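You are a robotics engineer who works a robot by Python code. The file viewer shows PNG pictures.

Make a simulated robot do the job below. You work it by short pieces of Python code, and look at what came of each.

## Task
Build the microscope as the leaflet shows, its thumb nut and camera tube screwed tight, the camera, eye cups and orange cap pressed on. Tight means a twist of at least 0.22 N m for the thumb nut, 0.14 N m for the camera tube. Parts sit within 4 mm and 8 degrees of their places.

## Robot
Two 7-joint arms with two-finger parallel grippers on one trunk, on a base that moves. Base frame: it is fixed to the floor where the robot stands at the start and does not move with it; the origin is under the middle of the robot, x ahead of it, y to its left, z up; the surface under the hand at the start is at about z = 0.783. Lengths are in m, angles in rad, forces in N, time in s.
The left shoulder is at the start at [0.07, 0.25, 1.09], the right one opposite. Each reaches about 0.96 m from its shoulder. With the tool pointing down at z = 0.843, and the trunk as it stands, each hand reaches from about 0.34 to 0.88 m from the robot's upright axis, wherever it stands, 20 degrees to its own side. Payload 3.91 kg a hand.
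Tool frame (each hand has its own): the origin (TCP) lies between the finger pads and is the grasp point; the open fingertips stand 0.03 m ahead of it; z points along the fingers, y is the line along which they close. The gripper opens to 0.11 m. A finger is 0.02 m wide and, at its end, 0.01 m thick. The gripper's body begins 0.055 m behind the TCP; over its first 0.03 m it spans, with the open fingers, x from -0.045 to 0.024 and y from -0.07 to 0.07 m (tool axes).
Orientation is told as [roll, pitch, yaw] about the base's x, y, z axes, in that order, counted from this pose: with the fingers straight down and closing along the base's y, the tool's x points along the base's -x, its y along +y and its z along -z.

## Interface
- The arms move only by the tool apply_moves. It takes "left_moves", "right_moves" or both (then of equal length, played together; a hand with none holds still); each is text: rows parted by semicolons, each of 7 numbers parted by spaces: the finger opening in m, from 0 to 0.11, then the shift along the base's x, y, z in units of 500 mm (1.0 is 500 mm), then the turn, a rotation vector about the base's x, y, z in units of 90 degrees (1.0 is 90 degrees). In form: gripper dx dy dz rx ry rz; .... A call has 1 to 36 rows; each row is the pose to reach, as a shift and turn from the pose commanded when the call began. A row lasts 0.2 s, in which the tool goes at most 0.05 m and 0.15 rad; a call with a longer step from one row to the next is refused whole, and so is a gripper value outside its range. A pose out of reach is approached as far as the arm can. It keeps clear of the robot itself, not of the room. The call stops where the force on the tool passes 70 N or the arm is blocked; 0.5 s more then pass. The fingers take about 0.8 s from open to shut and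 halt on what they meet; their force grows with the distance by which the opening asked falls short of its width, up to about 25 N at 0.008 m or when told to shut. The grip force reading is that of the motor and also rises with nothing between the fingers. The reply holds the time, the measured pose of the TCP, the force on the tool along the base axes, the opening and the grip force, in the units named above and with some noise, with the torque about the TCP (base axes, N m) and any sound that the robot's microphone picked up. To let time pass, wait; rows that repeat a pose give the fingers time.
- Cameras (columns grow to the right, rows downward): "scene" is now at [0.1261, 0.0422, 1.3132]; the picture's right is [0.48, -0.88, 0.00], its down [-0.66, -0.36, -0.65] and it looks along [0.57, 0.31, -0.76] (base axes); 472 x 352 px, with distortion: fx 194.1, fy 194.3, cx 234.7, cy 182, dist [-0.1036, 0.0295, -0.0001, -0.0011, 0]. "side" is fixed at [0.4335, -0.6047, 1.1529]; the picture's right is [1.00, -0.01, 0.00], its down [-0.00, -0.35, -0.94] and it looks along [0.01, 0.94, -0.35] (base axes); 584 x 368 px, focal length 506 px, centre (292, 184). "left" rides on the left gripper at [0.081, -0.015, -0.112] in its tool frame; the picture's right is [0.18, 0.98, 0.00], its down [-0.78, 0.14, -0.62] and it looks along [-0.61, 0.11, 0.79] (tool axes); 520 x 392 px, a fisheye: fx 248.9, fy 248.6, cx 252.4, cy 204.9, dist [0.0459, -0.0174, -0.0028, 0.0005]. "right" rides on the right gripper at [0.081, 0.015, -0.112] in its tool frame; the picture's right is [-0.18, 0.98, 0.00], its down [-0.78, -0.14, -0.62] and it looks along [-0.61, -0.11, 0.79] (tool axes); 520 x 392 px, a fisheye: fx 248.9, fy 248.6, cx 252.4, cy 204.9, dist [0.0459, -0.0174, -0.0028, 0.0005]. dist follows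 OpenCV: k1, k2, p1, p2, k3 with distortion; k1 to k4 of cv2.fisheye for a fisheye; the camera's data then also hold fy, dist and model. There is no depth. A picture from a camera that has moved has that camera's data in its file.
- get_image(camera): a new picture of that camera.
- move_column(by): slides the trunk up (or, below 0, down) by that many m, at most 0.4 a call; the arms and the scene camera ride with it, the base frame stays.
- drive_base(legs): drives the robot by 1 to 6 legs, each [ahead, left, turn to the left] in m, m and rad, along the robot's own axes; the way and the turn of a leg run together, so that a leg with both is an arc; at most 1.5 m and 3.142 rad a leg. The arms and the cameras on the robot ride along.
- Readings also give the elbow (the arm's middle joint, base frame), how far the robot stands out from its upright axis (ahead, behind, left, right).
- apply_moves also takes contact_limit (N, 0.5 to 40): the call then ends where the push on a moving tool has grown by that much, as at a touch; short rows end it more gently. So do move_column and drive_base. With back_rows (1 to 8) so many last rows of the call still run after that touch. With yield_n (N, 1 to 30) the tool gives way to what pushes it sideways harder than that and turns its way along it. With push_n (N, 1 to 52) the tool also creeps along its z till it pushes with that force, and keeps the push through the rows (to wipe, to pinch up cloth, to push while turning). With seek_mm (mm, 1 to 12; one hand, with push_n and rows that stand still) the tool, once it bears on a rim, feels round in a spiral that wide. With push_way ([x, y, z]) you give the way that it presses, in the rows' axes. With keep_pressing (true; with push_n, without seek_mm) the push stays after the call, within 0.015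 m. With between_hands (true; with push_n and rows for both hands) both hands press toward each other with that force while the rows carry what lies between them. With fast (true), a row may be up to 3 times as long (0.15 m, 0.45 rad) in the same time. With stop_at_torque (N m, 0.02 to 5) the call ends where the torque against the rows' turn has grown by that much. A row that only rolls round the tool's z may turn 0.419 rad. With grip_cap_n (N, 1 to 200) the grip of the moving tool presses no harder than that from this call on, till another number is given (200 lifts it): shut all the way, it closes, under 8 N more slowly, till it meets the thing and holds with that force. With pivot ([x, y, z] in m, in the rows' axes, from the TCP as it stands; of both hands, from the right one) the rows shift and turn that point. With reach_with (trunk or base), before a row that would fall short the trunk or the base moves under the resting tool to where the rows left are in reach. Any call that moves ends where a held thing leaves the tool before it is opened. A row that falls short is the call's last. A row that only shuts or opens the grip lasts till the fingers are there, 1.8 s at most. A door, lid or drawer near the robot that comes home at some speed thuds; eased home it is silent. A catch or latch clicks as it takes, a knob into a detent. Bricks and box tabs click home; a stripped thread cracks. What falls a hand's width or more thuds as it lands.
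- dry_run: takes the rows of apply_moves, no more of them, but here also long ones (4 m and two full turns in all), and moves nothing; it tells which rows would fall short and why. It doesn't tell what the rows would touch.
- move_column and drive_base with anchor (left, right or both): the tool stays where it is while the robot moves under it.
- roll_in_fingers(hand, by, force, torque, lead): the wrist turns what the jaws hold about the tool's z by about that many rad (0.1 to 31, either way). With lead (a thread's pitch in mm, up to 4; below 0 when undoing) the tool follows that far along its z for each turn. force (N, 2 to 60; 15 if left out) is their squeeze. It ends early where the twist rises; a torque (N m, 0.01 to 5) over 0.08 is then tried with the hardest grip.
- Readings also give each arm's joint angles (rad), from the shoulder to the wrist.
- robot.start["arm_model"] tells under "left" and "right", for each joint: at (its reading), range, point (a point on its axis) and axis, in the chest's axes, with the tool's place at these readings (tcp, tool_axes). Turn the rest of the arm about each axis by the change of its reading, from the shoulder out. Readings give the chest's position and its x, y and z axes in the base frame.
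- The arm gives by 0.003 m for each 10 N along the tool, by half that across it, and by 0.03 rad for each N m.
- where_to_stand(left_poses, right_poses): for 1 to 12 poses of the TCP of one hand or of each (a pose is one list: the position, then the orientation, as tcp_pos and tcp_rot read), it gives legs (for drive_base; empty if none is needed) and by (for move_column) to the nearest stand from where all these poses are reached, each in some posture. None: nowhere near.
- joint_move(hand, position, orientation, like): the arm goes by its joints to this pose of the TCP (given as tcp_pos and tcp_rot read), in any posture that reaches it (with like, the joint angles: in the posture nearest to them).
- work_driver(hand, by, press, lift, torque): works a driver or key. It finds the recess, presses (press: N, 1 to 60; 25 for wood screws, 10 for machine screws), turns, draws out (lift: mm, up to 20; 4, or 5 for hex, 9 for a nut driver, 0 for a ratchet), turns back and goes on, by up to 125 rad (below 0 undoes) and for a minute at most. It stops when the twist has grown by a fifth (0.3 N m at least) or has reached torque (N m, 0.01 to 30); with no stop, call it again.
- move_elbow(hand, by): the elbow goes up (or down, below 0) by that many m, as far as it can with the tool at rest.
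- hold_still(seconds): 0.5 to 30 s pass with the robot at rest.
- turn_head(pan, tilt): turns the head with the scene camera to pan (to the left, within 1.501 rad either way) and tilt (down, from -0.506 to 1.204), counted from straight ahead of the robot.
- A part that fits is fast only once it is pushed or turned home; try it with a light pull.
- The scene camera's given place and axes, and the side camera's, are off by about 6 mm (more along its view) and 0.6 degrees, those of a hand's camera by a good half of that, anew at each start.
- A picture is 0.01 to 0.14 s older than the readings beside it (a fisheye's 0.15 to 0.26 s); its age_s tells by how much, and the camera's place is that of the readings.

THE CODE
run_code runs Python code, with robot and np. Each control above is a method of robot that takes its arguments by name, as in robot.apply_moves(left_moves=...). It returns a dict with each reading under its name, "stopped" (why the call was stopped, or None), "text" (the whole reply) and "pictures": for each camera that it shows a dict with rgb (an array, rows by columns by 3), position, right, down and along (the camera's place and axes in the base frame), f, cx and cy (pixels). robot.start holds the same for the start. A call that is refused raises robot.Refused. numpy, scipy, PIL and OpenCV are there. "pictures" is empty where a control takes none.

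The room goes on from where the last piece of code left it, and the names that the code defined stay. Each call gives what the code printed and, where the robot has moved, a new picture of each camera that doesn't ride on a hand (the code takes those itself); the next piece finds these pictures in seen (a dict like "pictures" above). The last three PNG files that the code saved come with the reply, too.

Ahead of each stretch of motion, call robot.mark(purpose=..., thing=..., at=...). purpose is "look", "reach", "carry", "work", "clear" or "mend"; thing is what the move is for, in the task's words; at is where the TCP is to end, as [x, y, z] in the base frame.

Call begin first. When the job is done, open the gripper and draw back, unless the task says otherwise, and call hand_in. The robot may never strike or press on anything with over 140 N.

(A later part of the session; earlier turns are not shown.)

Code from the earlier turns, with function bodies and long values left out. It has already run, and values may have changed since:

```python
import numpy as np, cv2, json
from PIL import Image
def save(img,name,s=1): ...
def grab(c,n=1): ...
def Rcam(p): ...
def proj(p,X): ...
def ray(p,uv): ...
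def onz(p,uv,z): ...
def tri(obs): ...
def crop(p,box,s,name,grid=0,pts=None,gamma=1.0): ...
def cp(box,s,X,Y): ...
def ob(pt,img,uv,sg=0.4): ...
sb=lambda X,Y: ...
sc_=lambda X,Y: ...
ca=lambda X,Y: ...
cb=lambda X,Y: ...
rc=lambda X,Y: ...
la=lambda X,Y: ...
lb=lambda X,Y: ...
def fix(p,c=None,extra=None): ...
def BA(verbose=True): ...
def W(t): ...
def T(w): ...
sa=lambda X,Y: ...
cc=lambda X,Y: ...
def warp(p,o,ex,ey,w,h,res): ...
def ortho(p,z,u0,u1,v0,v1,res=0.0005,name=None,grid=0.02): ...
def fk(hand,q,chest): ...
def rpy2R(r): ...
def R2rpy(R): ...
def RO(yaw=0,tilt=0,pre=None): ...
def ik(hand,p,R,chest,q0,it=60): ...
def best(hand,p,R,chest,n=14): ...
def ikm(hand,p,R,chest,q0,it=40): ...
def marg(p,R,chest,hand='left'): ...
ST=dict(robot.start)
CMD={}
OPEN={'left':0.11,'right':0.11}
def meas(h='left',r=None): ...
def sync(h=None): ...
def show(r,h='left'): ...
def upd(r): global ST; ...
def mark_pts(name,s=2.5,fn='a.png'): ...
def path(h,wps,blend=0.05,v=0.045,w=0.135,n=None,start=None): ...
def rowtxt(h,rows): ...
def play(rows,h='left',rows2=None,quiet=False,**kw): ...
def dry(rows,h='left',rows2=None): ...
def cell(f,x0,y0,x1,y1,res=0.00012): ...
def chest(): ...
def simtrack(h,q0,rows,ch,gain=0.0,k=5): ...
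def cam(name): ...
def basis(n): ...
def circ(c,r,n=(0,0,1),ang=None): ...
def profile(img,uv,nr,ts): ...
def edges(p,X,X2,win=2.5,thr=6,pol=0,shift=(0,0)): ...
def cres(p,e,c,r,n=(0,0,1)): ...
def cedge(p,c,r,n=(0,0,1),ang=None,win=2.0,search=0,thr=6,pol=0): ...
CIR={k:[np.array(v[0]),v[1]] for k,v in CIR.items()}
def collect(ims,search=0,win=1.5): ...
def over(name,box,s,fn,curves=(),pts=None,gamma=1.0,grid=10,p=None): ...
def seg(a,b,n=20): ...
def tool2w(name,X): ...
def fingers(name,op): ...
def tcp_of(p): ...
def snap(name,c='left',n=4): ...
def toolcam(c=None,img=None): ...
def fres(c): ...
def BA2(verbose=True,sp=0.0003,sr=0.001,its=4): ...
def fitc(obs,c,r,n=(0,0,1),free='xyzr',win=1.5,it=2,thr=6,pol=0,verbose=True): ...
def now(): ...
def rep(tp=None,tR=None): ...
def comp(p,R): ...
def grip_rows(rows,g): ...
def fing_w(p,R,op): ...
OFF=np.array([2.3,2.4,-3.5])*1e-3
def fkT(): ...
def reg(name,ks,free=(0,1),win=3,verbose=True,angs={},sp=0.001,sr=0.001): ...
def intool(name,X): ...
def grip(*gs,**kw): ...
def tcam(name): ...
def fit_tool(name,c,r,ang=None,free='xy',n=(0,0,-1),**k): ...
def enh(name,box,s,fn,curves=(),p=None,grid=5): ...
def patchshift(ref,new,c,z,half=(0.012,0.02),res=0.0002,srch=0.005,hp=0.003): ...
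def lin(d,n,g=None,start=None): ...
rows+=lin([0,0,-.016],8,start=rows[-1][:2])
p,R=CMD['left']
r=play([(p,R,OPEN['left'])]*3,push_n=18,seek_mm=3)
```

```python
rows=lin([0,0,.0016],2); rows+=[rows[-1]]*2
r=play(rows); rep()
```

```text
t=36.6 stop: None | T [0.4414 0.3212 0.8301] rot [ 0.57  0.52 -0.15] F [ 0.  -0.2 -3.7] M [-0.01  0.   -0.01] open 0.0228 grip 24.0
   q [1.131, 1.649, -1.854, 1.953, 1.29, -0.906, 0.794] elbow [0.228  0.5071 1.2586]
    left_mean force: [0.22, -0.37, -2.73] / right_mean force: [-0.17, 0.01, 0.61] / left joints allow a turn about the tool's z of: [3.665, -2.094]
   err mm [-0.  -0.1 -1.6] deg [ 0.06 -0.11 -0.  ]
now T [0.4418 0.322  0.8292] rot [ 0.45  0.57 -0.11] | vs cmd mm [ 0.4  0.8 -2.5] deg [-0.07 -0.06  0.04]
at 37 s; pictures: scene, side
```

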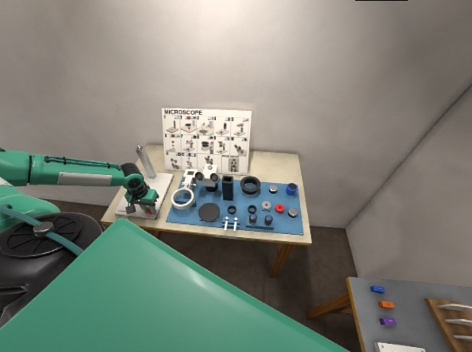

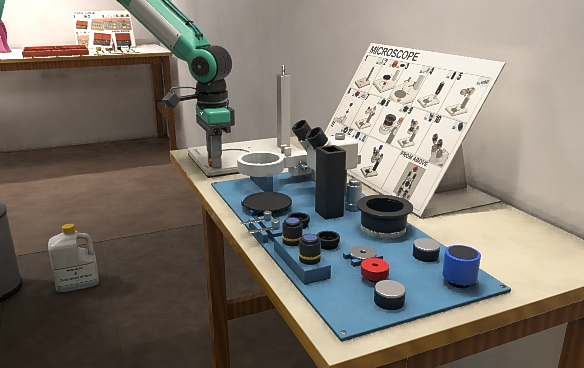

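```python
l3=lambda X,Y:cp((0,0),2.8,X,Y)
tR=tri([(cam('l3'),l3(494,203)),(cam('r0'),rc(1036,88)),(cam('si0'),sc_(1000,582)),(cam('l0'),la(283,975))]); tL=tri([(cam('l3'),l3(632,219)),(cam('r0'),rc(1158,43)),(cam('si0'),sc_(893,527)),(cam('l0'),la(460,865))])
print(T(tR[0]),tR[1],T(tL[0]),tL[1])
ims=[ortho(cam(n),.7988,.41,.54,.01,.15,.0003,None) for n in('l5','l6','l4','l1','sc0','l11')]
Image.fromarray(np.vstack([np.hstack(ims[:3]),np.hstack(ims[3:])])).save('a.png')
c,r=CIR['plate']
a=over('l5',(440,165,510,245),10,None,[circ(c,r),circ(c-[0,0,.005],r)],gamma=.6); b=over('si0',(235,180,305,220),10,None,[circ(c,r),circ(c-[0,0,.005],r)],gamma=.6)
c,r=CIR['recess']; c=W([.503,.3916,.7962]); d=over('l11',(295,195,365,235),10,None,[circ(c,r),circ(c-[0,0,.004],r)])
Image.fromarray(np.hstack([a,np.vstack([b,d])])).save('b.png')
```

```text
[0.5566 0.0616 0.9209] [array([-1.2,  0.1]), array([1.3, 0.2]), array([0.4, 0.3]), array([ 0.1, -1.2])] [0.5565 0.1237 0.9203] [array([-0.5, -0.5]), array([ 0.6, -0.3]), array([0.2, 0.3]), array([0.2, 0.3])]
at 37 s; pictures: a.png, b.png
```

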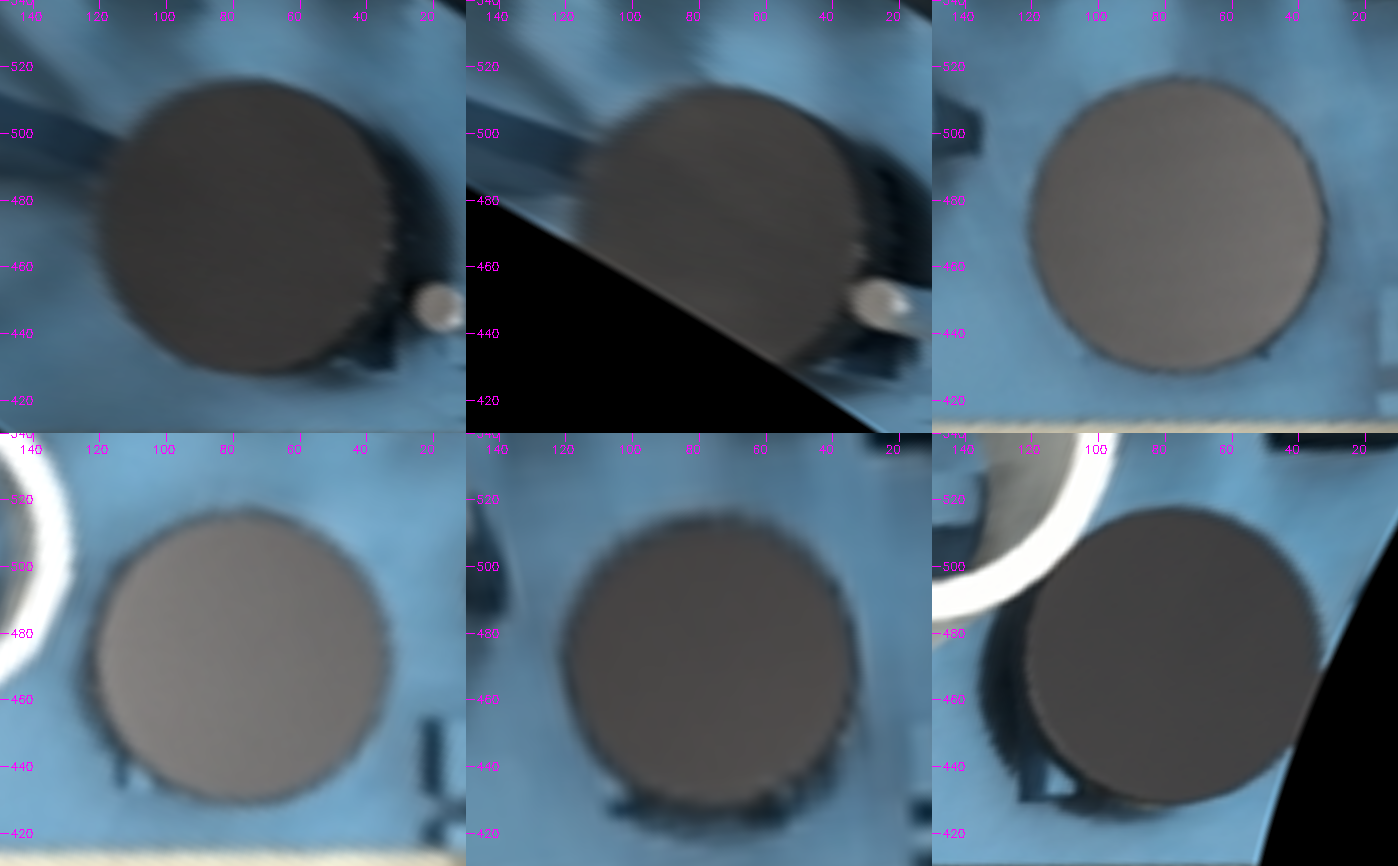

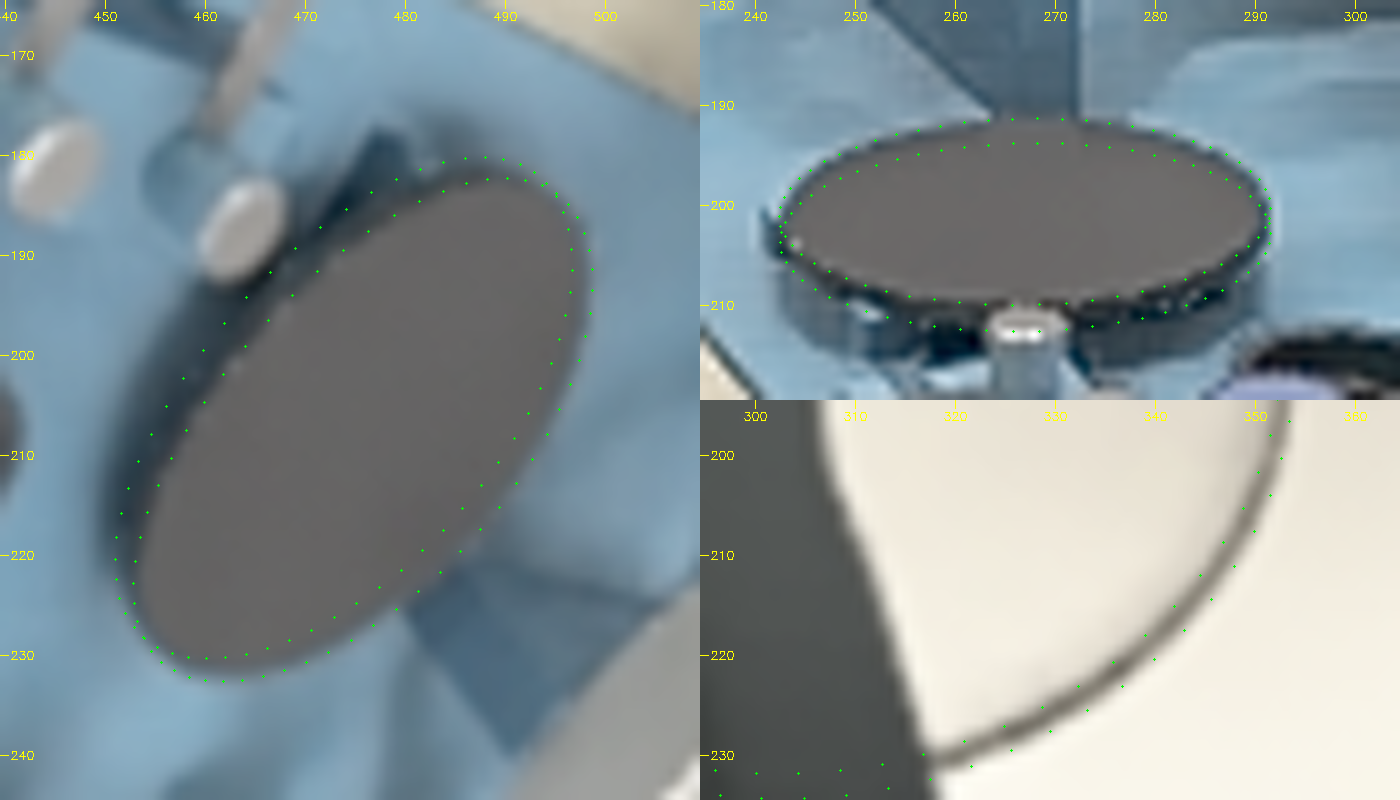

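```python
def settle(rows,k=1): return rows+[rows[-1]]*k
p,R=CMD['left']
robot.mark(purpose='clear',thing='orange cap',at=(p+[0,0,.07]).tolist())
r=play([(p-[0,0,.0008],R,0.036)],quiet=True)
pl=CIR['plate'][0]
robot.mark(purpose='reach',thing='stage plate',at=(pl+[0,0,.026]).tolist())
rows=path('left',[(p+[0,0,.075],RO(),0.05),(np.r_[pl[:2],.91],RO(10),0.104),(np.r_[pl[:2],.865],RO(10),0.104)],blend=[0.03,0.022])
r=play(settle(rows)); rep(); snap('l16',n=6)
c,rr_=fitc([('l16',None)],*CIR['plate'],free='xyr')
over('l16',(100,60,460,260),4,'a.png',[circ(c,rr_),circ(c-[0,0,.005],rr_)]+[circ(*CIR[k]) for k in('ringI','ringO')],gamma=.8);
```

```text
t=40.8 stop: None | T [0.4741 0.0802 0.8626] rot [-0.11 -0.06  9.99] F [0.1 0.4 0.5] M [-0.02 -0.01 -0.02] open 0.1043 grip 0.0
   q [1.175, 1.182, -1.684, 2.028, 1.203, -1.21, 1.497] elbow [0.3672 0.4103 1.1886]
    left joints allow a turn about the tool's z of: [4.538, -1.571]
   err mm [ 1.8  3.5 -2.4] deg [-0.1  -0.08 -0.01]
now T [0.4746 0.0789 0.8628] rot [-0.22 -0.11 10.18] | vs cmd mm [ 2.3  2.1 -2.2] deg [-0.2  -0.14  0.18]
fit [0.472  0.0775 0.7988] r 0.0448 n [45] med 0.11
at 41 s; pictures: scene, side, a.png
```

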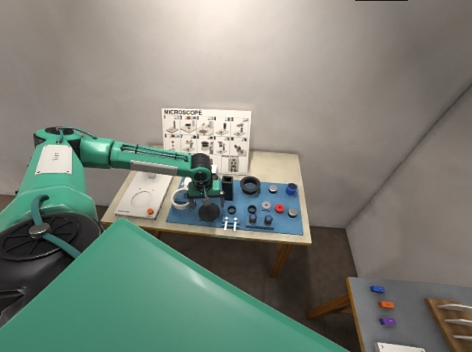

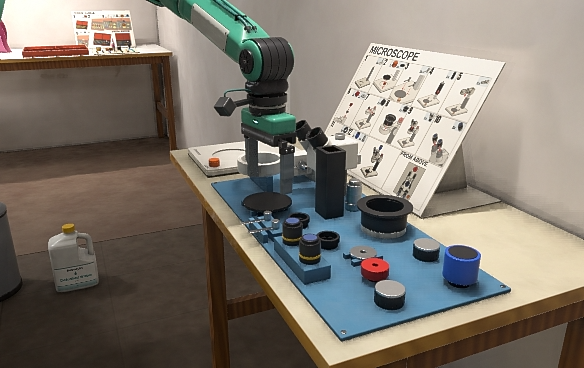

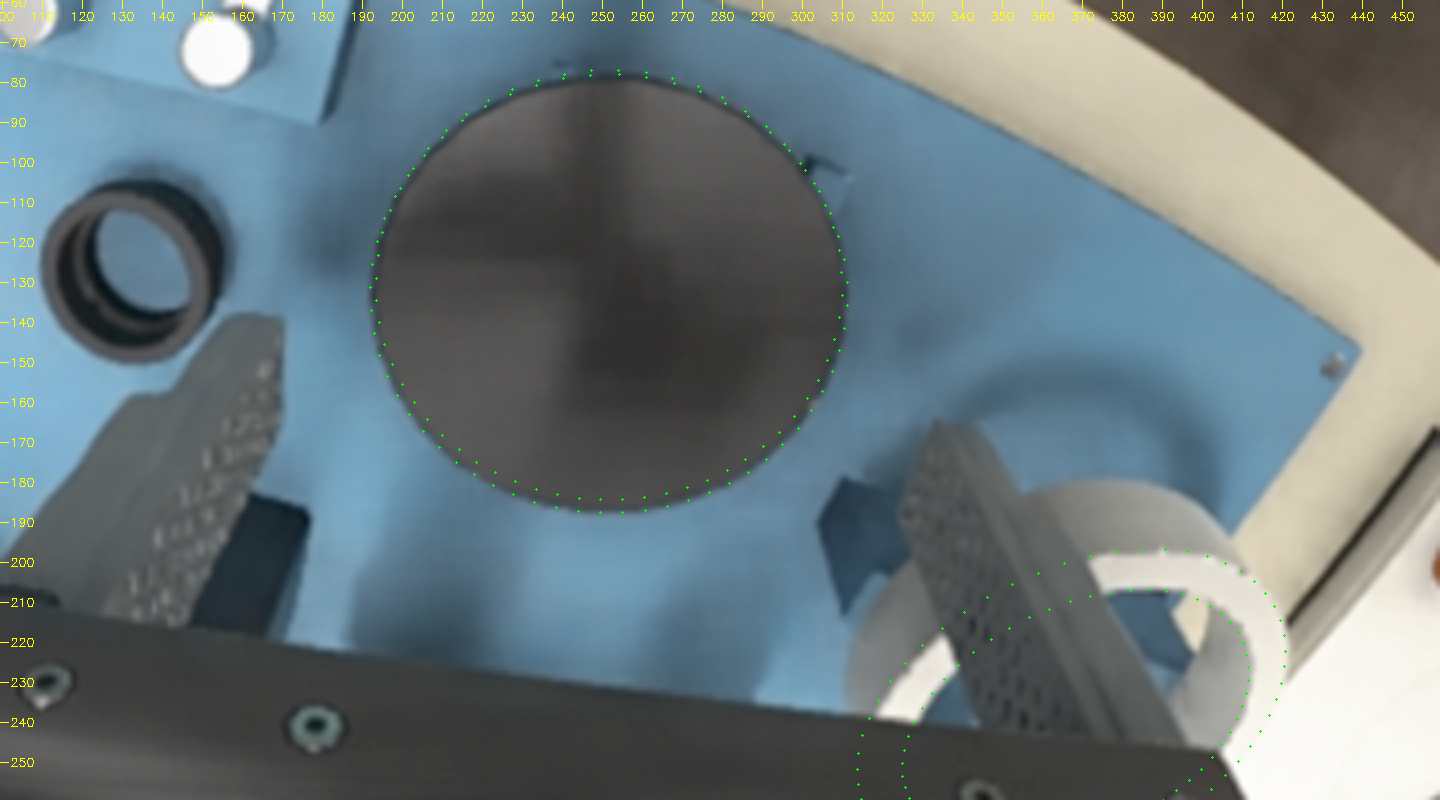

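```python
g=np.r_[c[:2],.8246]
p,R=comp(g,RO(10))
r=play(settle(path('left',[(p,RO(10),0.099)],v=0.015))); rep(); snap('l17',n=6); print(fkT()+OFF)
c,rr_=fitc([('l17',None)],*CIR['plate'],free='xyr'); print(intool('l17',c))
c3,_=fitc([('l17',None)],CIR['plate'][0],.0448,free='xyz'); print(intool('l17',c3))
over('l17',(130,80,400,250),5,'a.png',[circ(c,rr_),circ(c-[0,0,.005],rr_)]+fingers('l17',.099),gamma=.8);
```

```text
t=42.8 stop: None | T [0.4701 0.0766 0.8253] rot [-0.11 -0.29  9.87] F [-0.3 -1.3  0.2] M [ 0.02 -0.01  0.02] open 0.099 grip 0.1
   q [1.141, 1.143, -1.738, 1.984, 1.145, -1.143, 1.525] elbow [0.3736 0.3971 1.1791]
    left joints allow a turn about the tool's z of: [4.712, -1.571]
   err mm [ 0.3  1.3 -1.5] deg [-0.06 -0.3  -0.13]
now T [0.4706 0.0786 0.8269] rot [-0.06 -0.39 10.08] | vs cmd mm [0.9 3.2 0.1] deg [ 0.01 -0.4   0.08]
[0.4718 0.078  0.826 ]
fit [0.4723 0.0788 0.7988] r 0.0452 n [44] med 0.19
[-0.0015  0.      0.0281]
fit [0.4716 0.0786 0.8001] r 0.0448 n [44] med 0.18
[-0.0008 -0.0001  0.0268]
at 43 s; pictures: scene, side, a.png
```

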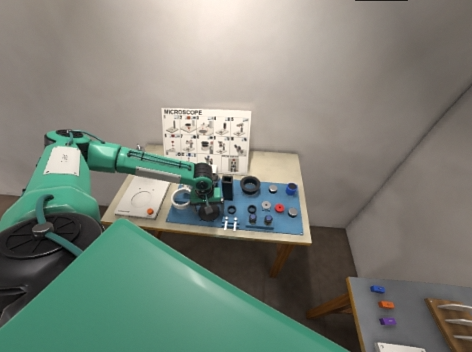

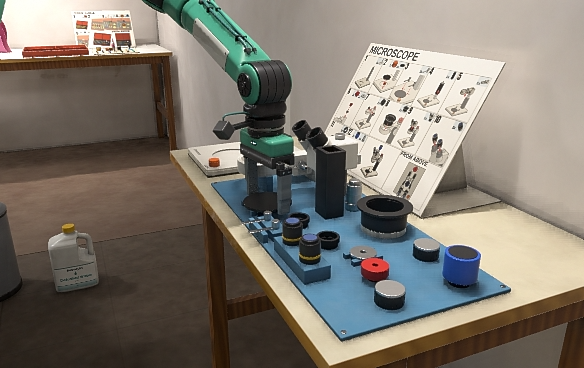

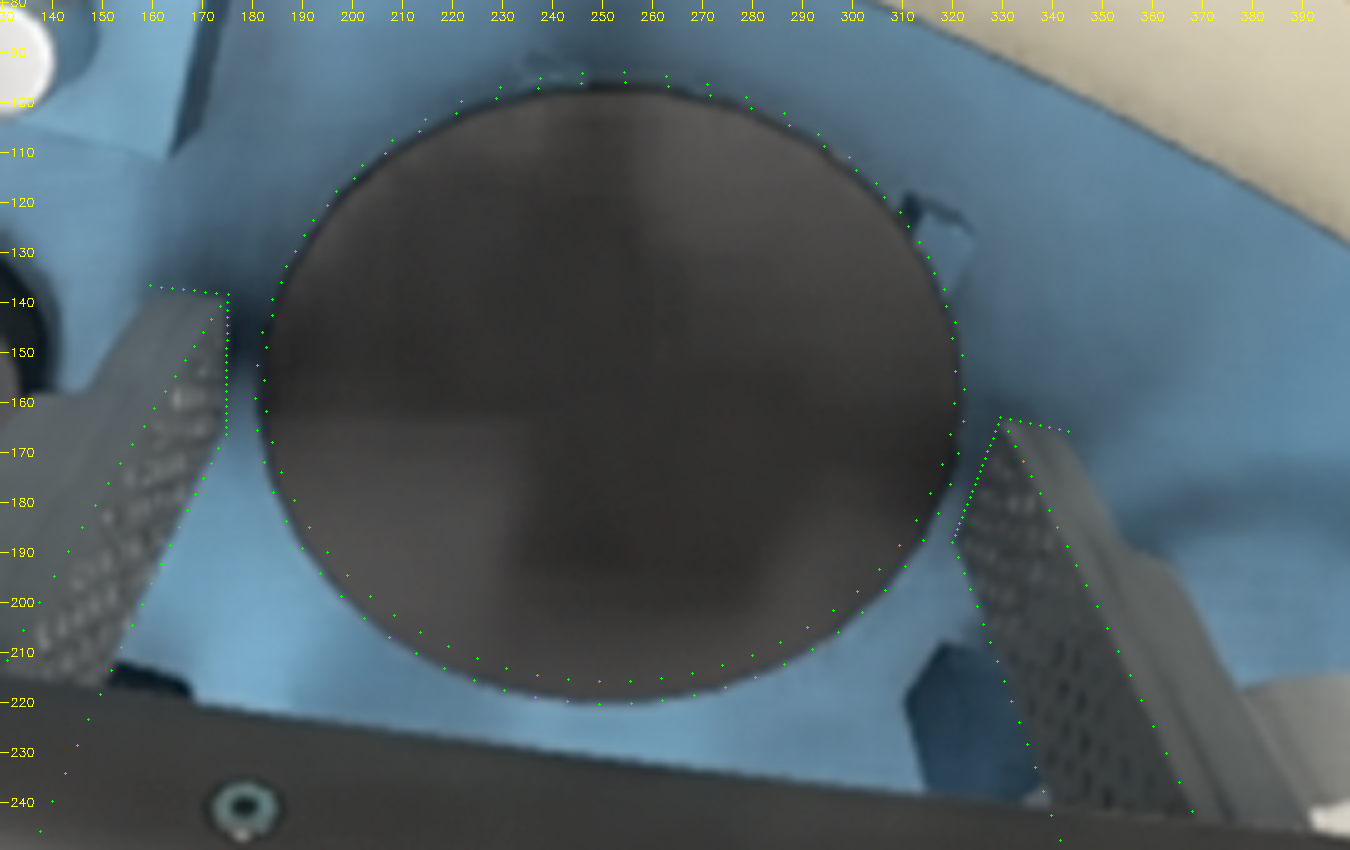

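```python
rows=settle(lin(W([.0008,0,-.0015]),1)); p,R=rows[-1][:2]
r=play(rows+[(p,R,0.093),(p,R,0.0845)]); rep(); snap('l18',n=6); print(fkT()+OFF)
plT,_=fit_tool('l18',[-.001,0,.027],.045,np.r_[-70:71:5,110:125:5,235:250:5],'xyz',win=2)
plT2,_=fit_tool('l18',plT,.045,np.r_[140:221:5],'z',win=1.5)
over('l18',(130,80,400,250),5,'a.png',[circ(tool2w('l18',plT)[0],.045)]+fingers('l18',.0895),gamma=.8);
```

```text
t=44.0 stop: None | T [0.4697 0.0772 0.8241] rot [-0.06 -0.17  9.87] F [-0.1  0.8  0. ] M [-0.01  0.    0.01] open 0.0882 grip 9.5
   q [1.14, 1.143, -1.738, 1.981, 1.147, -1.141, 1.524] elbow [0.3775 0.3975 1.176 ]
    left_mean force: [-0.39, -0.06, -0.44] / right_mean force: [-0.17, -0.14, 0.13] / left joints allow a turn about the tool's z of: [4.712, -1.571]
   err mm [-0.9  1.9 -1.2] deg [-0.03 -0.18 -0.13]
now T [0.4721 0.0769 0.8256] rot [-0.04 -0.16 10.06] | vs cmd mm [1.6 1.6 0.3] deg [-0.01 -0.17  0.06]
[0.4724 0.0785 0.8251]
tool [-1.32  0.23 26.57] r 45.00
tool [-1.32  0.23 28.35] r 45.00
at 44 s; pictures: scene, side, a.png
```

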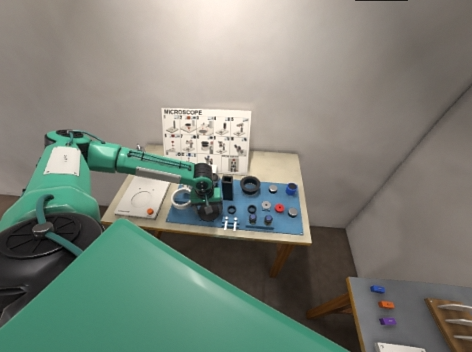

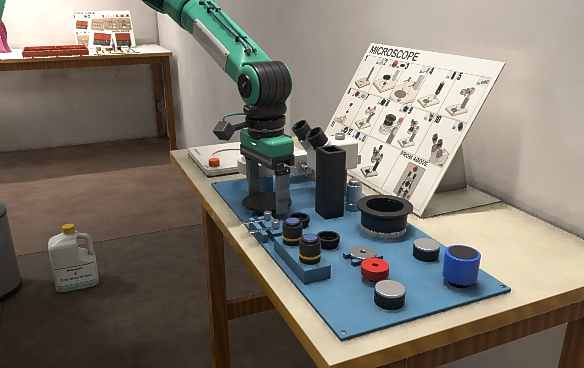

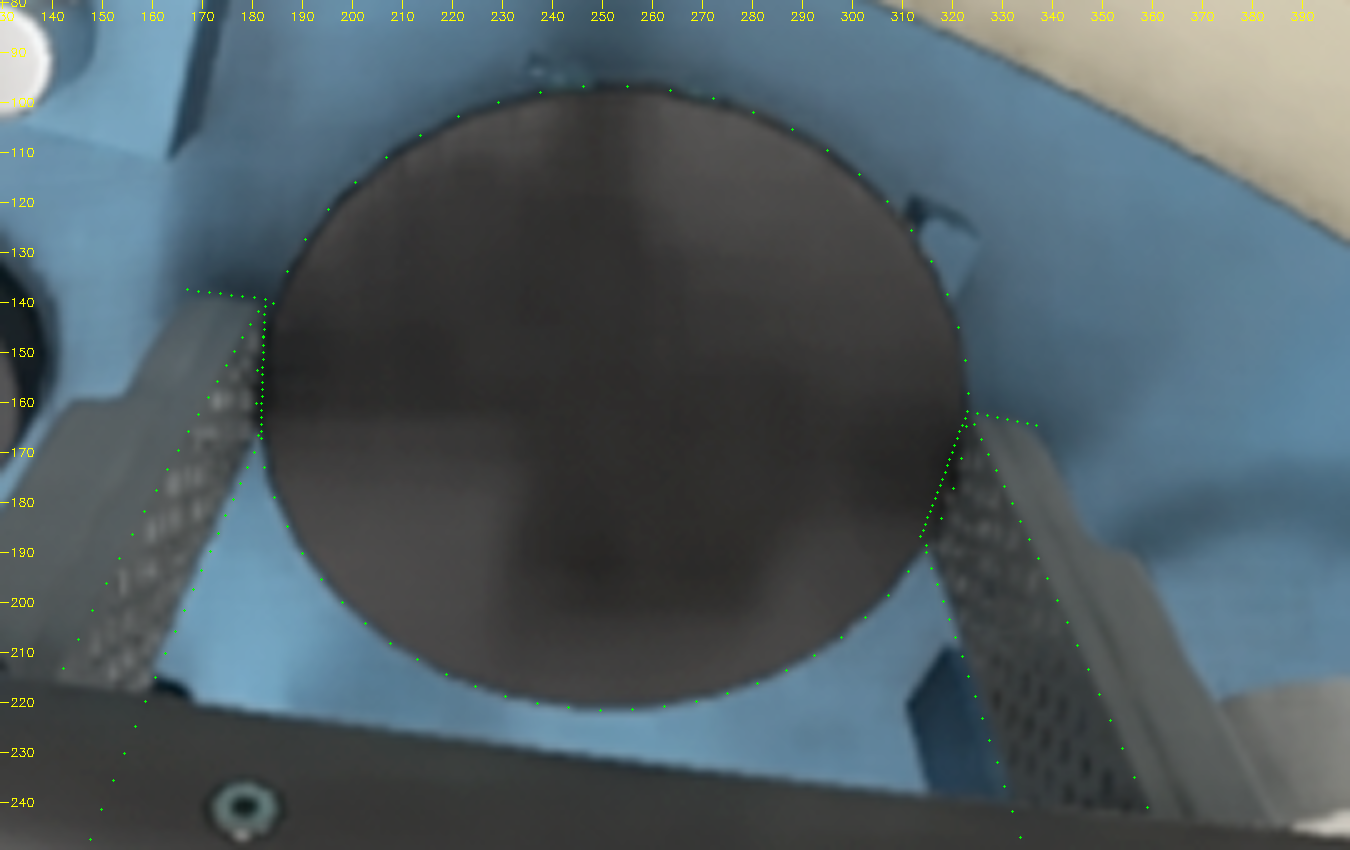

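```python
REC=W([.5028,.3914,.7962])
robot.mark(purpose='carry',thing='stage plate',at=(REC+[0,0,.03]).tolist())
p,R=CMD['left']
rows=path('left',[(p+W([-.002,0,.085]),R),(W([.478,.26,.908]),R),(W([.5005,.3895,.885]),R),(W([.5005,.3895,.845]),R)],blend=[0.03,0.06,0.018],v=0.04)
r=play(settle(rows)); rep(); snap('l19',n=8); print(fkT()+OFF)
plT,_=fit_tool('l19',[-.001,0,.026],.0445,np.r_[-70:71:5,110:125:5,235:250:5],'xyz',win=2)
over('l19',(100,30,440,250),4.2,'a.png',[circ(tool2w('l19',plT)[0],.0445),circ(REC,.0458)],gamma=1.2);
```

```text
t=47.7 stop: None | T [0.5033 0.3907 0.8452] rot [-0.06 -0.17  9.87] F [ 0.7 -0.5 -0.5] M [ 0.01 -0.   -0.03] open 0.0882 grip 9.8
   q [1.168, 1.646, -1.81, 1.709, 1.501, -0.927, 0.658] elbow [0.2279 0.5092 1.2599]
    left joints allow a turn about the tool's z of: [3.665, -2.269]
   err mm [2.8 1.2 0.2] deg [-0.03 -0.18 -0.13]
now T [0.5051 0.3903 0.8454] rot [ 0.07 -0.25 10.03] | vs cmd mm [4.6 0.8 0.4] deg [ 0.12 -0.23  0.03]
[0.5043 0.3915 0.8454]
tool [-0.46 -0.14 25.3 ] r 44.50
at 48 s; pictures: scene, side, a.png
```

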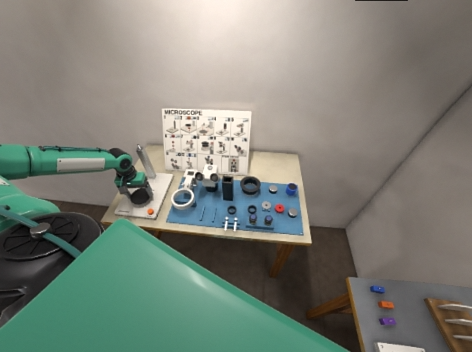

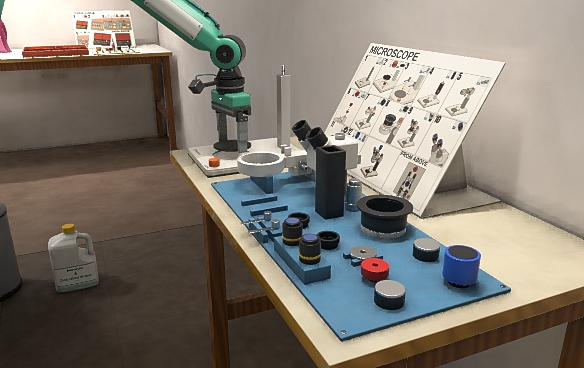

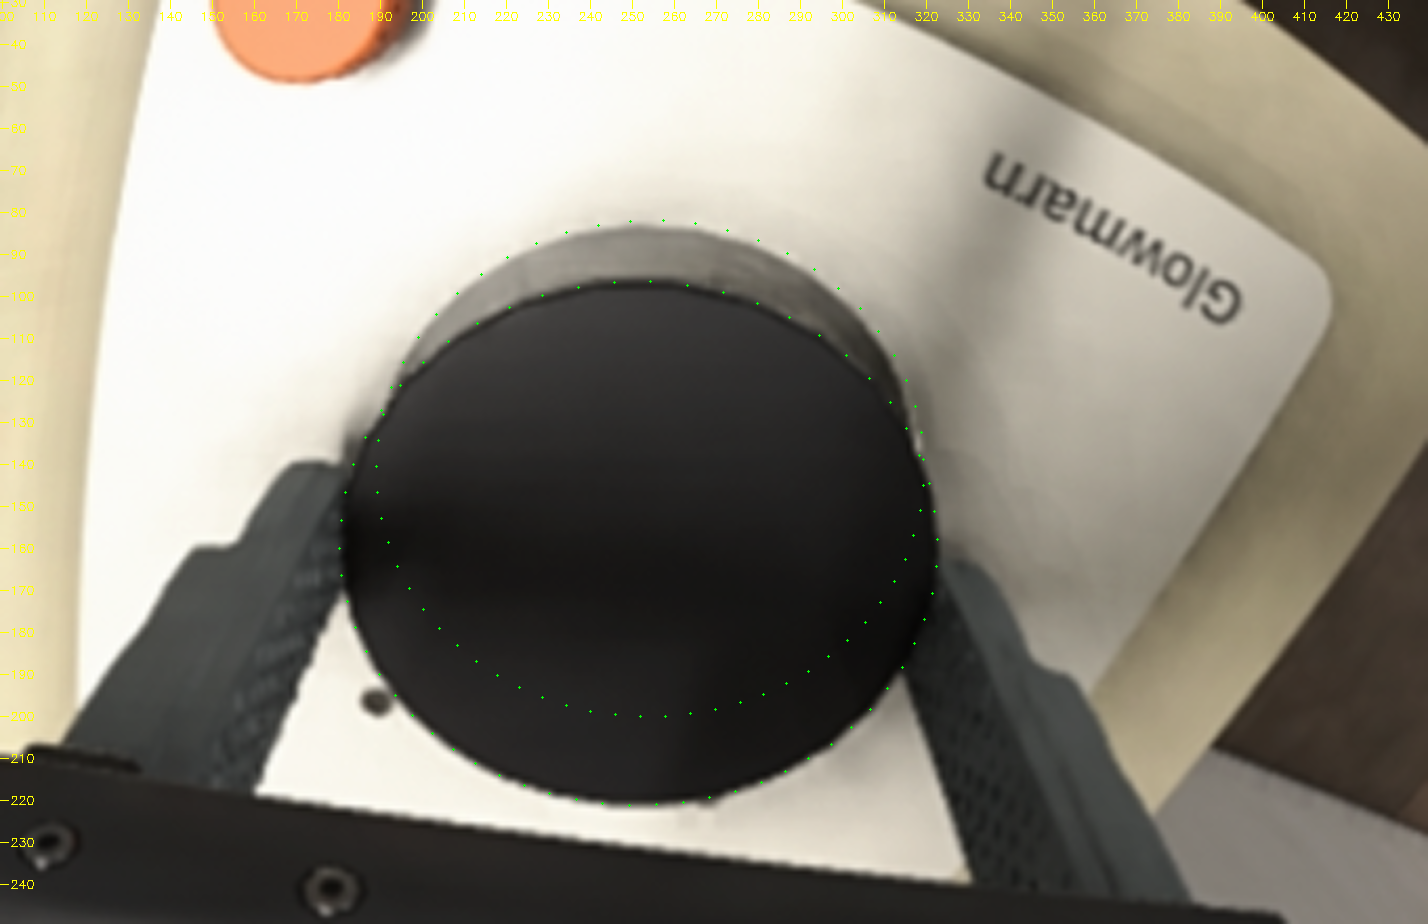

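```python
rc_,rr_=fitc([('l19',np.r_[125:250:3])],REC,.0455,free='xyr',win=2.5,it=3,thr=3)
rc2,_=fitc([('l19',np.r_[125:250:3])],REC,.0455,free='xy',win=2.5,it=3,thr=3)
hR,_=fitc([('l19',np.r_[0:360:15])],*CIR['holeR'],free='xyr',win=3,it=3)
capC,_=fitc([('l19',np.r_[-100:60:6])],W([.4411,.3221,.8102]),.012,free='xy',win=3,it=3)
b,_=fit_tool('l19',plT+[0,0,.005],.0445,np.r_[120:241:4],'xy',win=1.5,pol=0)
print('plate centre now',T(tool2w('l19',plT)[0]),T(tool2w('l19',b)[0]))
enh('l19',(200,75,300,115),14,'a.png',[circ(tool2w('l19',plT)[0],.0445),circ(tool2w('l19',plT+[0,0,.005])[0],.0445),circ(rc_,rr_)]);
```

```text
fit [0.5035 0.3909 0.7962] r 0.0454 n [42] med 0.11
fit [0.5035 0.3909 0.7962] r 0.0455 n [42] med 0.11
fit [0.5603 0.3577 0.7959] r 0.0037 n [23] med 0.37
fit [0.4419 0.3208 0.8102] r 0.0120 n [26] med 0.10
tool [-1.35  0.05 30.3 ] r 44.50
plate centre now [0.5056 0.3903 0.8201] [0.5065 0.3907 0.8151]
at 48 s; pictures: a.png
```

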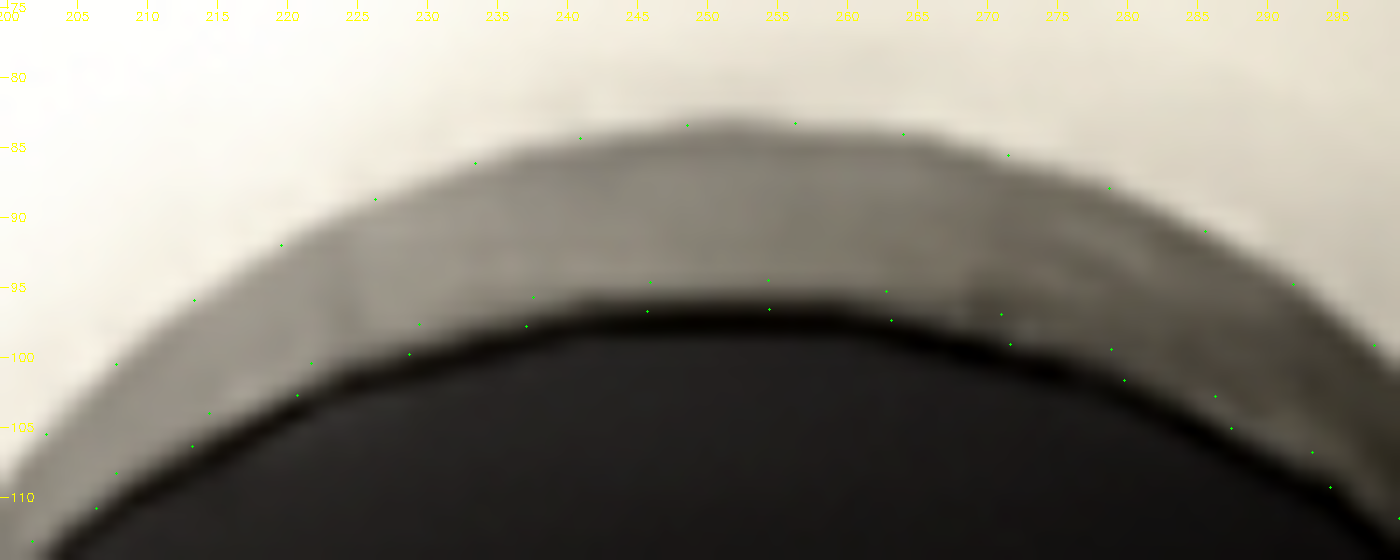

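```python
p,R=CMD['left']
r=play(settle(path('left',[(p+W([-.0025,.0004,-.0165]),R)],v=0.008))); rep(); snap('l20',n=8); print(fkT()+OFF)
for c,h in (((.432,.444),(.007,.026)),):
    print(c,patchshift('l19','l20',c,.796,h))
capC2,_=fitc([('l20',np.r_[-100:60:6])],capC,.012,free='xy',win=3,it=3)
hR2,_=fitc([('l20',np.r_[0:360:15])],hR,.0033,free='xyr',win=3,it=3)
print('plate centre now',T(tool2w('l20',[-.0009,0,.03])[0]))
over('l20',(100,30,440,250),4.2,'a.png',[circ(rc_,.0454)],gamma=.9);
```

```text
t=49.0 stop: None | T [0.4985 0.3911 0.8285] rot [-0.06 -0.17  9.87] F [0.5 0.7 0. ] M [-0.01  0.01  0.01] open 0.0882 grip 9.7
   q [1.14, 1.63, -1.831, 1.696, 1.496, -0.88, 0.667] elbow [0.2347 0.5064 1.256 ]
    left joints allow a turn about the tool's z of: [3.665, -2.269]
   err mm [0.5 1.2 0. ] deg [-0.03 -0.18 -0.13]
now T [0.4985 0.3914 0.8285] rot [ 0.   -0.24 10.07] | vs cmd mm [0.5 1.5 0. ] deg [ 0.05 -0.24  0.07]
[0.4983 0.3929 0.8283]
(0.432, 0.444) (array([-1. ,  0.6]), 0.98)
fit [0.4408 0.322  0.8102] r 0.0120 n [25] med 0.01
fit [0.5592 0.358  0.7959] r 0.0030 n [24] med 0.07
plate centre now [0.4995 0.3916 0.7985]
at 49 s; pictures: scene, side, a.png
```

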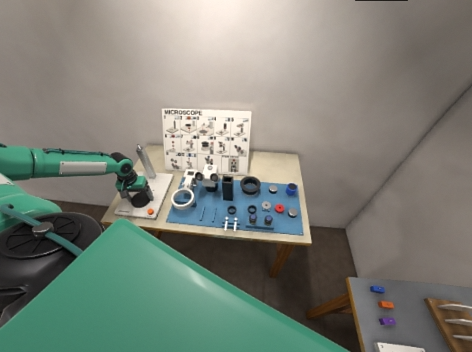

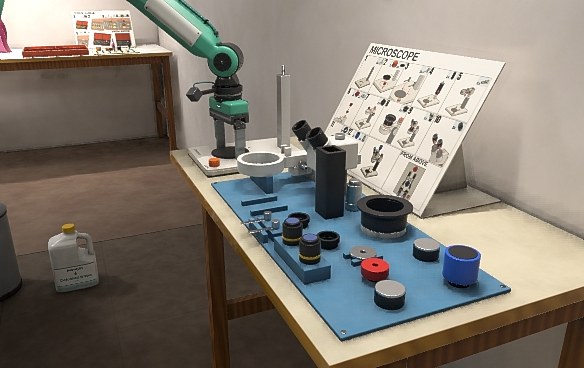

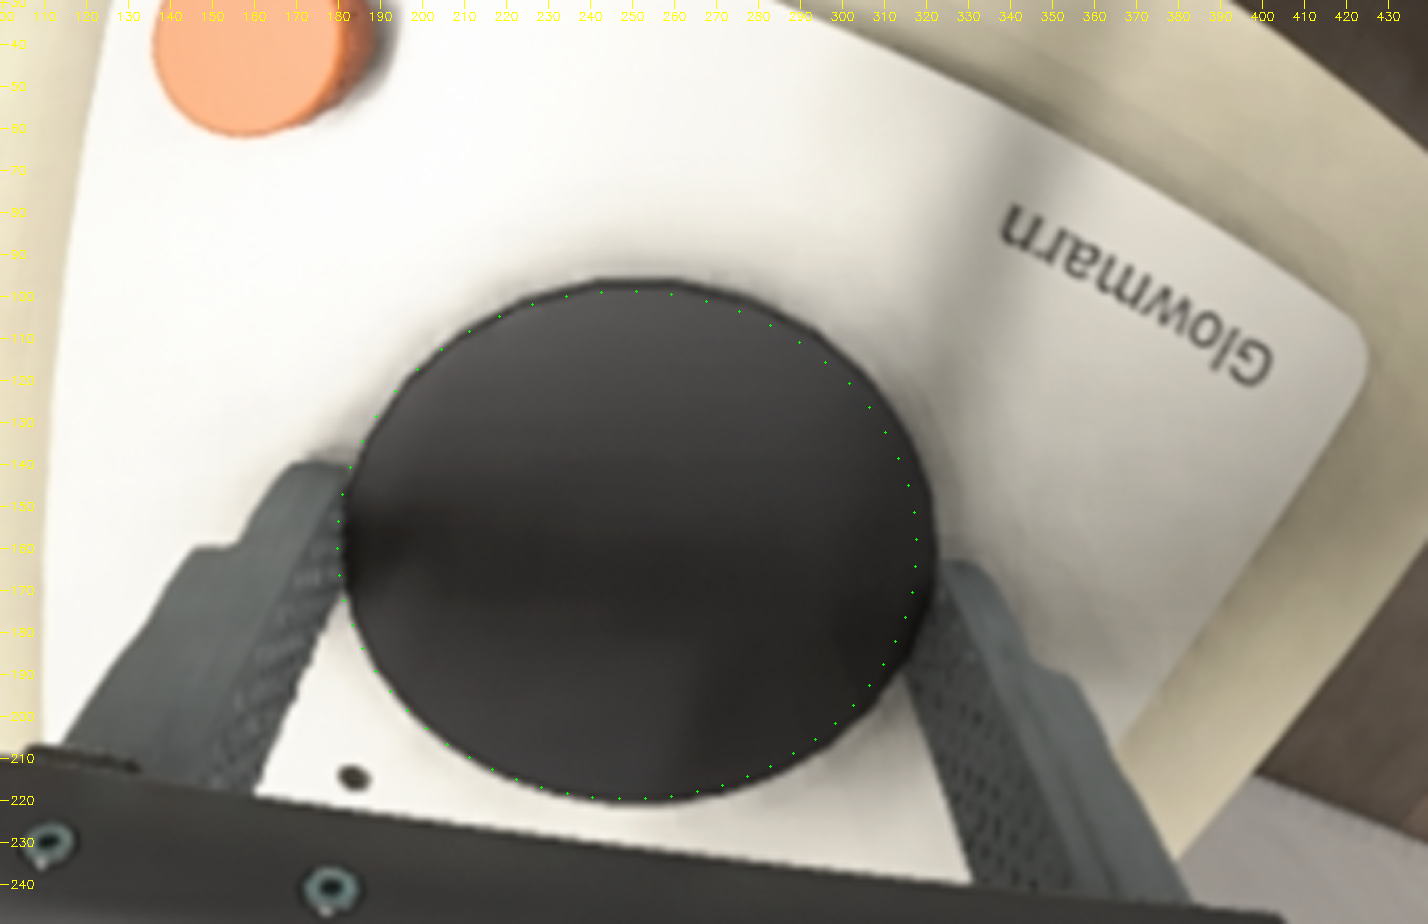

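```python
rows=settle(lin(W([.003,0.0001,0]),1)); rows+=lin([0,0,-.007],5,start=rows[-1][:2])
r=play(rows,contact_limit=3); rep(); snap('l21',n=8); print(fkT()+OFF)
print(patchshift('l19','l21',(.432,.444),.796,(.007,.026)))
capC2,_=fitc([('l21',np.r_[-100:60:6])],capC,.012,free='xy',win=3,it=3)
hR2,_=fitc([('l21',np.r_[0:360:15])],hR,.0033,free='xyr',win=3,it=3)
print('plate centre now',T(tool2w('l21',[-.0009,0,.03])[0]))
plT,_=fit_tool('l21',[-.001,0,.026],.0445,np.r_[-70:71:5,110:125:5,235:250:5],'xyz',win=2)
over('l21',(100,30,440,250),4.2,'a.png',gamma=.9);
```

```text
t=50.3 stop: stopped in row 4 (left hand): the force on the tool changed by as much as was asked; the commanded pose now lies on the row's line, as far along as the tool got | T [0.5027 0.3912 0.8282] rot [-0.06 -0.17  9.87] F [ 0.6 -0.   0.3] M [-0.01  0.01 -0.02] open 0.0882 grip 10.0
   q [1.14, 1.623, -1.827, 1.686, 1.501, -0.881, 0.661] elbow [0.2368 0.5077 1.2563]
    left joints allow a turn about the tool's z of: [3.665, -2.269] / stopped in row 4 (left hand): the force on the tool changed by as much as was asked; the commanded pose now lies on the row's line, as far along as the tool got
   err mm [1.7 1.2 6.7] deg [-0.03 -0.18 -0.13]
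now T [0.5022 0.3913 0.8286] rot [ 0.04 -0.2   9.98] | vs cmd mm [-0.5  0.   0.4] deg [ 0.1  -0.01  0.11]
[0.5025 0.3925 0.8283]
(array([-0.8,  0.4]), 0.98)
fit [0.4409 0.3218 0.8102] r 0.0120 n [27] med 0.10
fit [0.5592 0.3576 0.7959] r 0.0029 n [24] med 0.01
plate centre now [0.5032 0.3915 0.7986]
tool [-0.04 -0.29 24.86] r 44.50
at 50 s; pictures: scene, side, a.png
```

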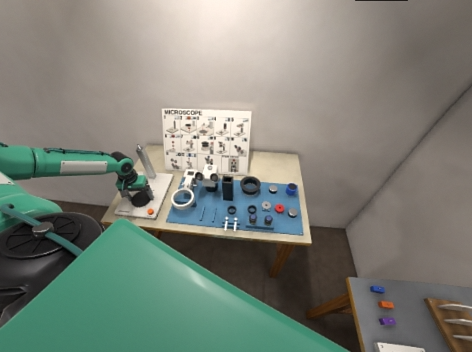

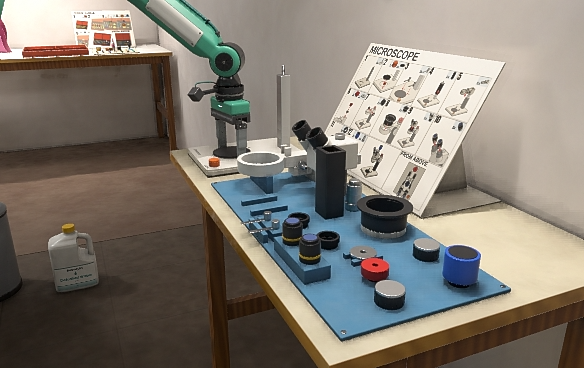

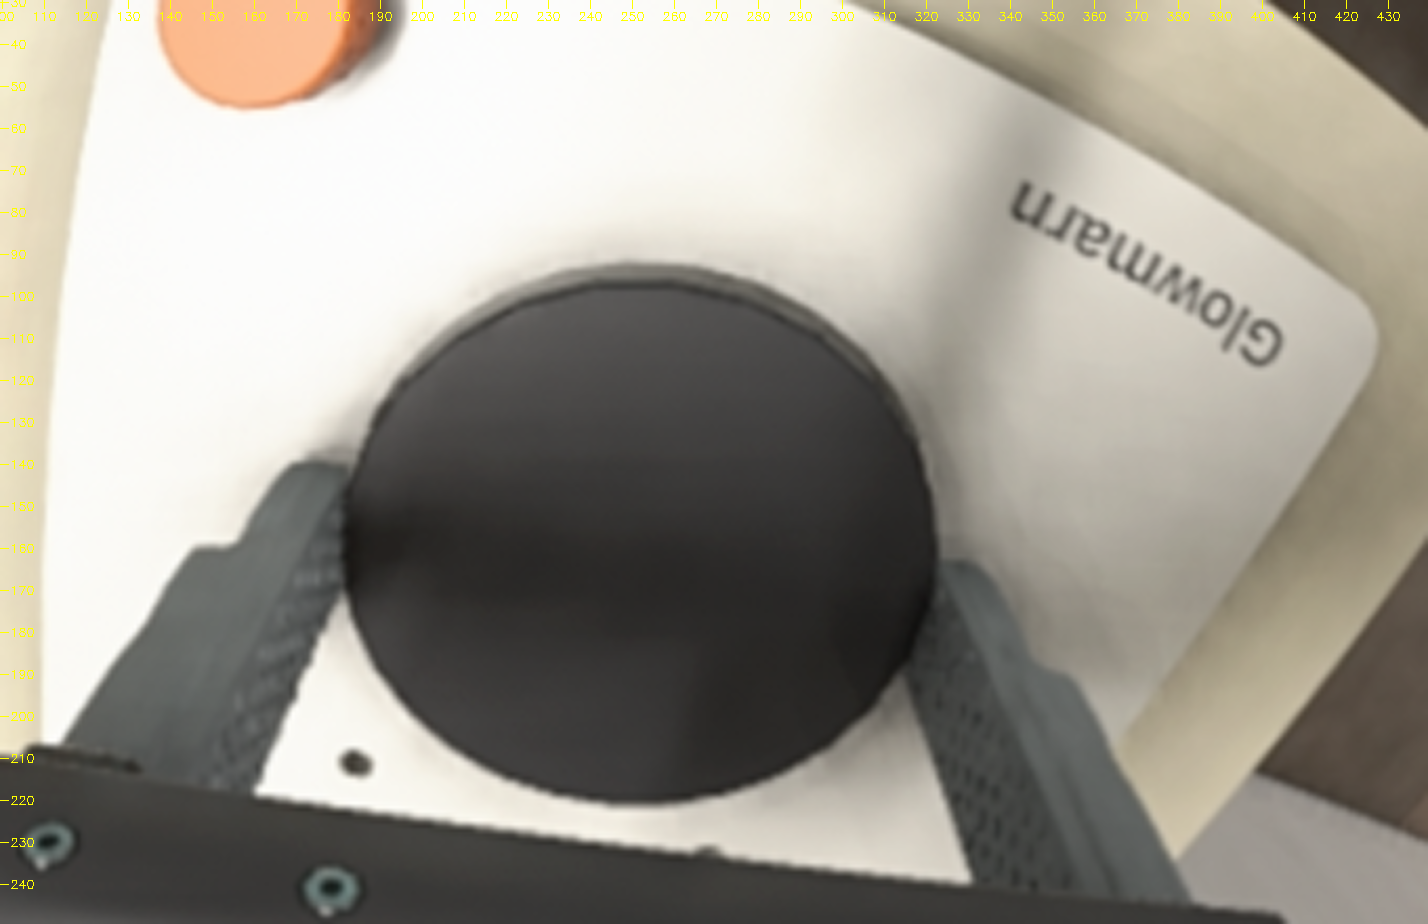

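```python
rows=settle(lin(W([-.0007,0,-.0008]),1)); p,R=rows[-1][:2]
r=play(rows+[(p,R,0.098)]); rep(); snap('l22',n=8); print(fkT()+OFF)
plT,_=fit_tool('l22',[0,0,.029],.0445,np.r_[-70:71:5,110:125:5,235:250:5],'xyz',win=3,it=3)
print(T(tool2w('l22',plT)[0]))
over('l22',(100,30,440,250),4.2,'a.png',gamma=.9);
```

```text
t=51.1 stop: None | T [0.5    0.3914 0.8287] rot [-0.06 -0.06  9.93] F [ 0.4  0.3 -0.4] M [-0.01  0.01 -0.04] open 0.098 grip 0.0
   q [1.14, 1.625, -1.826, 1.686, 1.503, -0.883, 0.658] elbow [0.236  0.506  1.2558]
    left_mean force: [0.24, 0.12, 0.21] / right_mean force: [0.48, 0.0, -0.03] / left joints allow a turn about the tool's z of: [3.665, -2.269]
   err mm [-2.   0.1  1.3] deg [-0.02  0.11  0.06]
now T [0.502  0.3911 0.8286] rot [-0.   -0.19  9.95] | vs cmd mm [ 0.  -0.1  1.2] deg [ 0.06 -0.    0.08]
[0.5021 0.3933 0.829 ]
tool [ 0.5  -0.97 29.08] r 44.50
[0.5017 0.3901 0.7995]
at 51 s; pictures: scene, side, a.png
```

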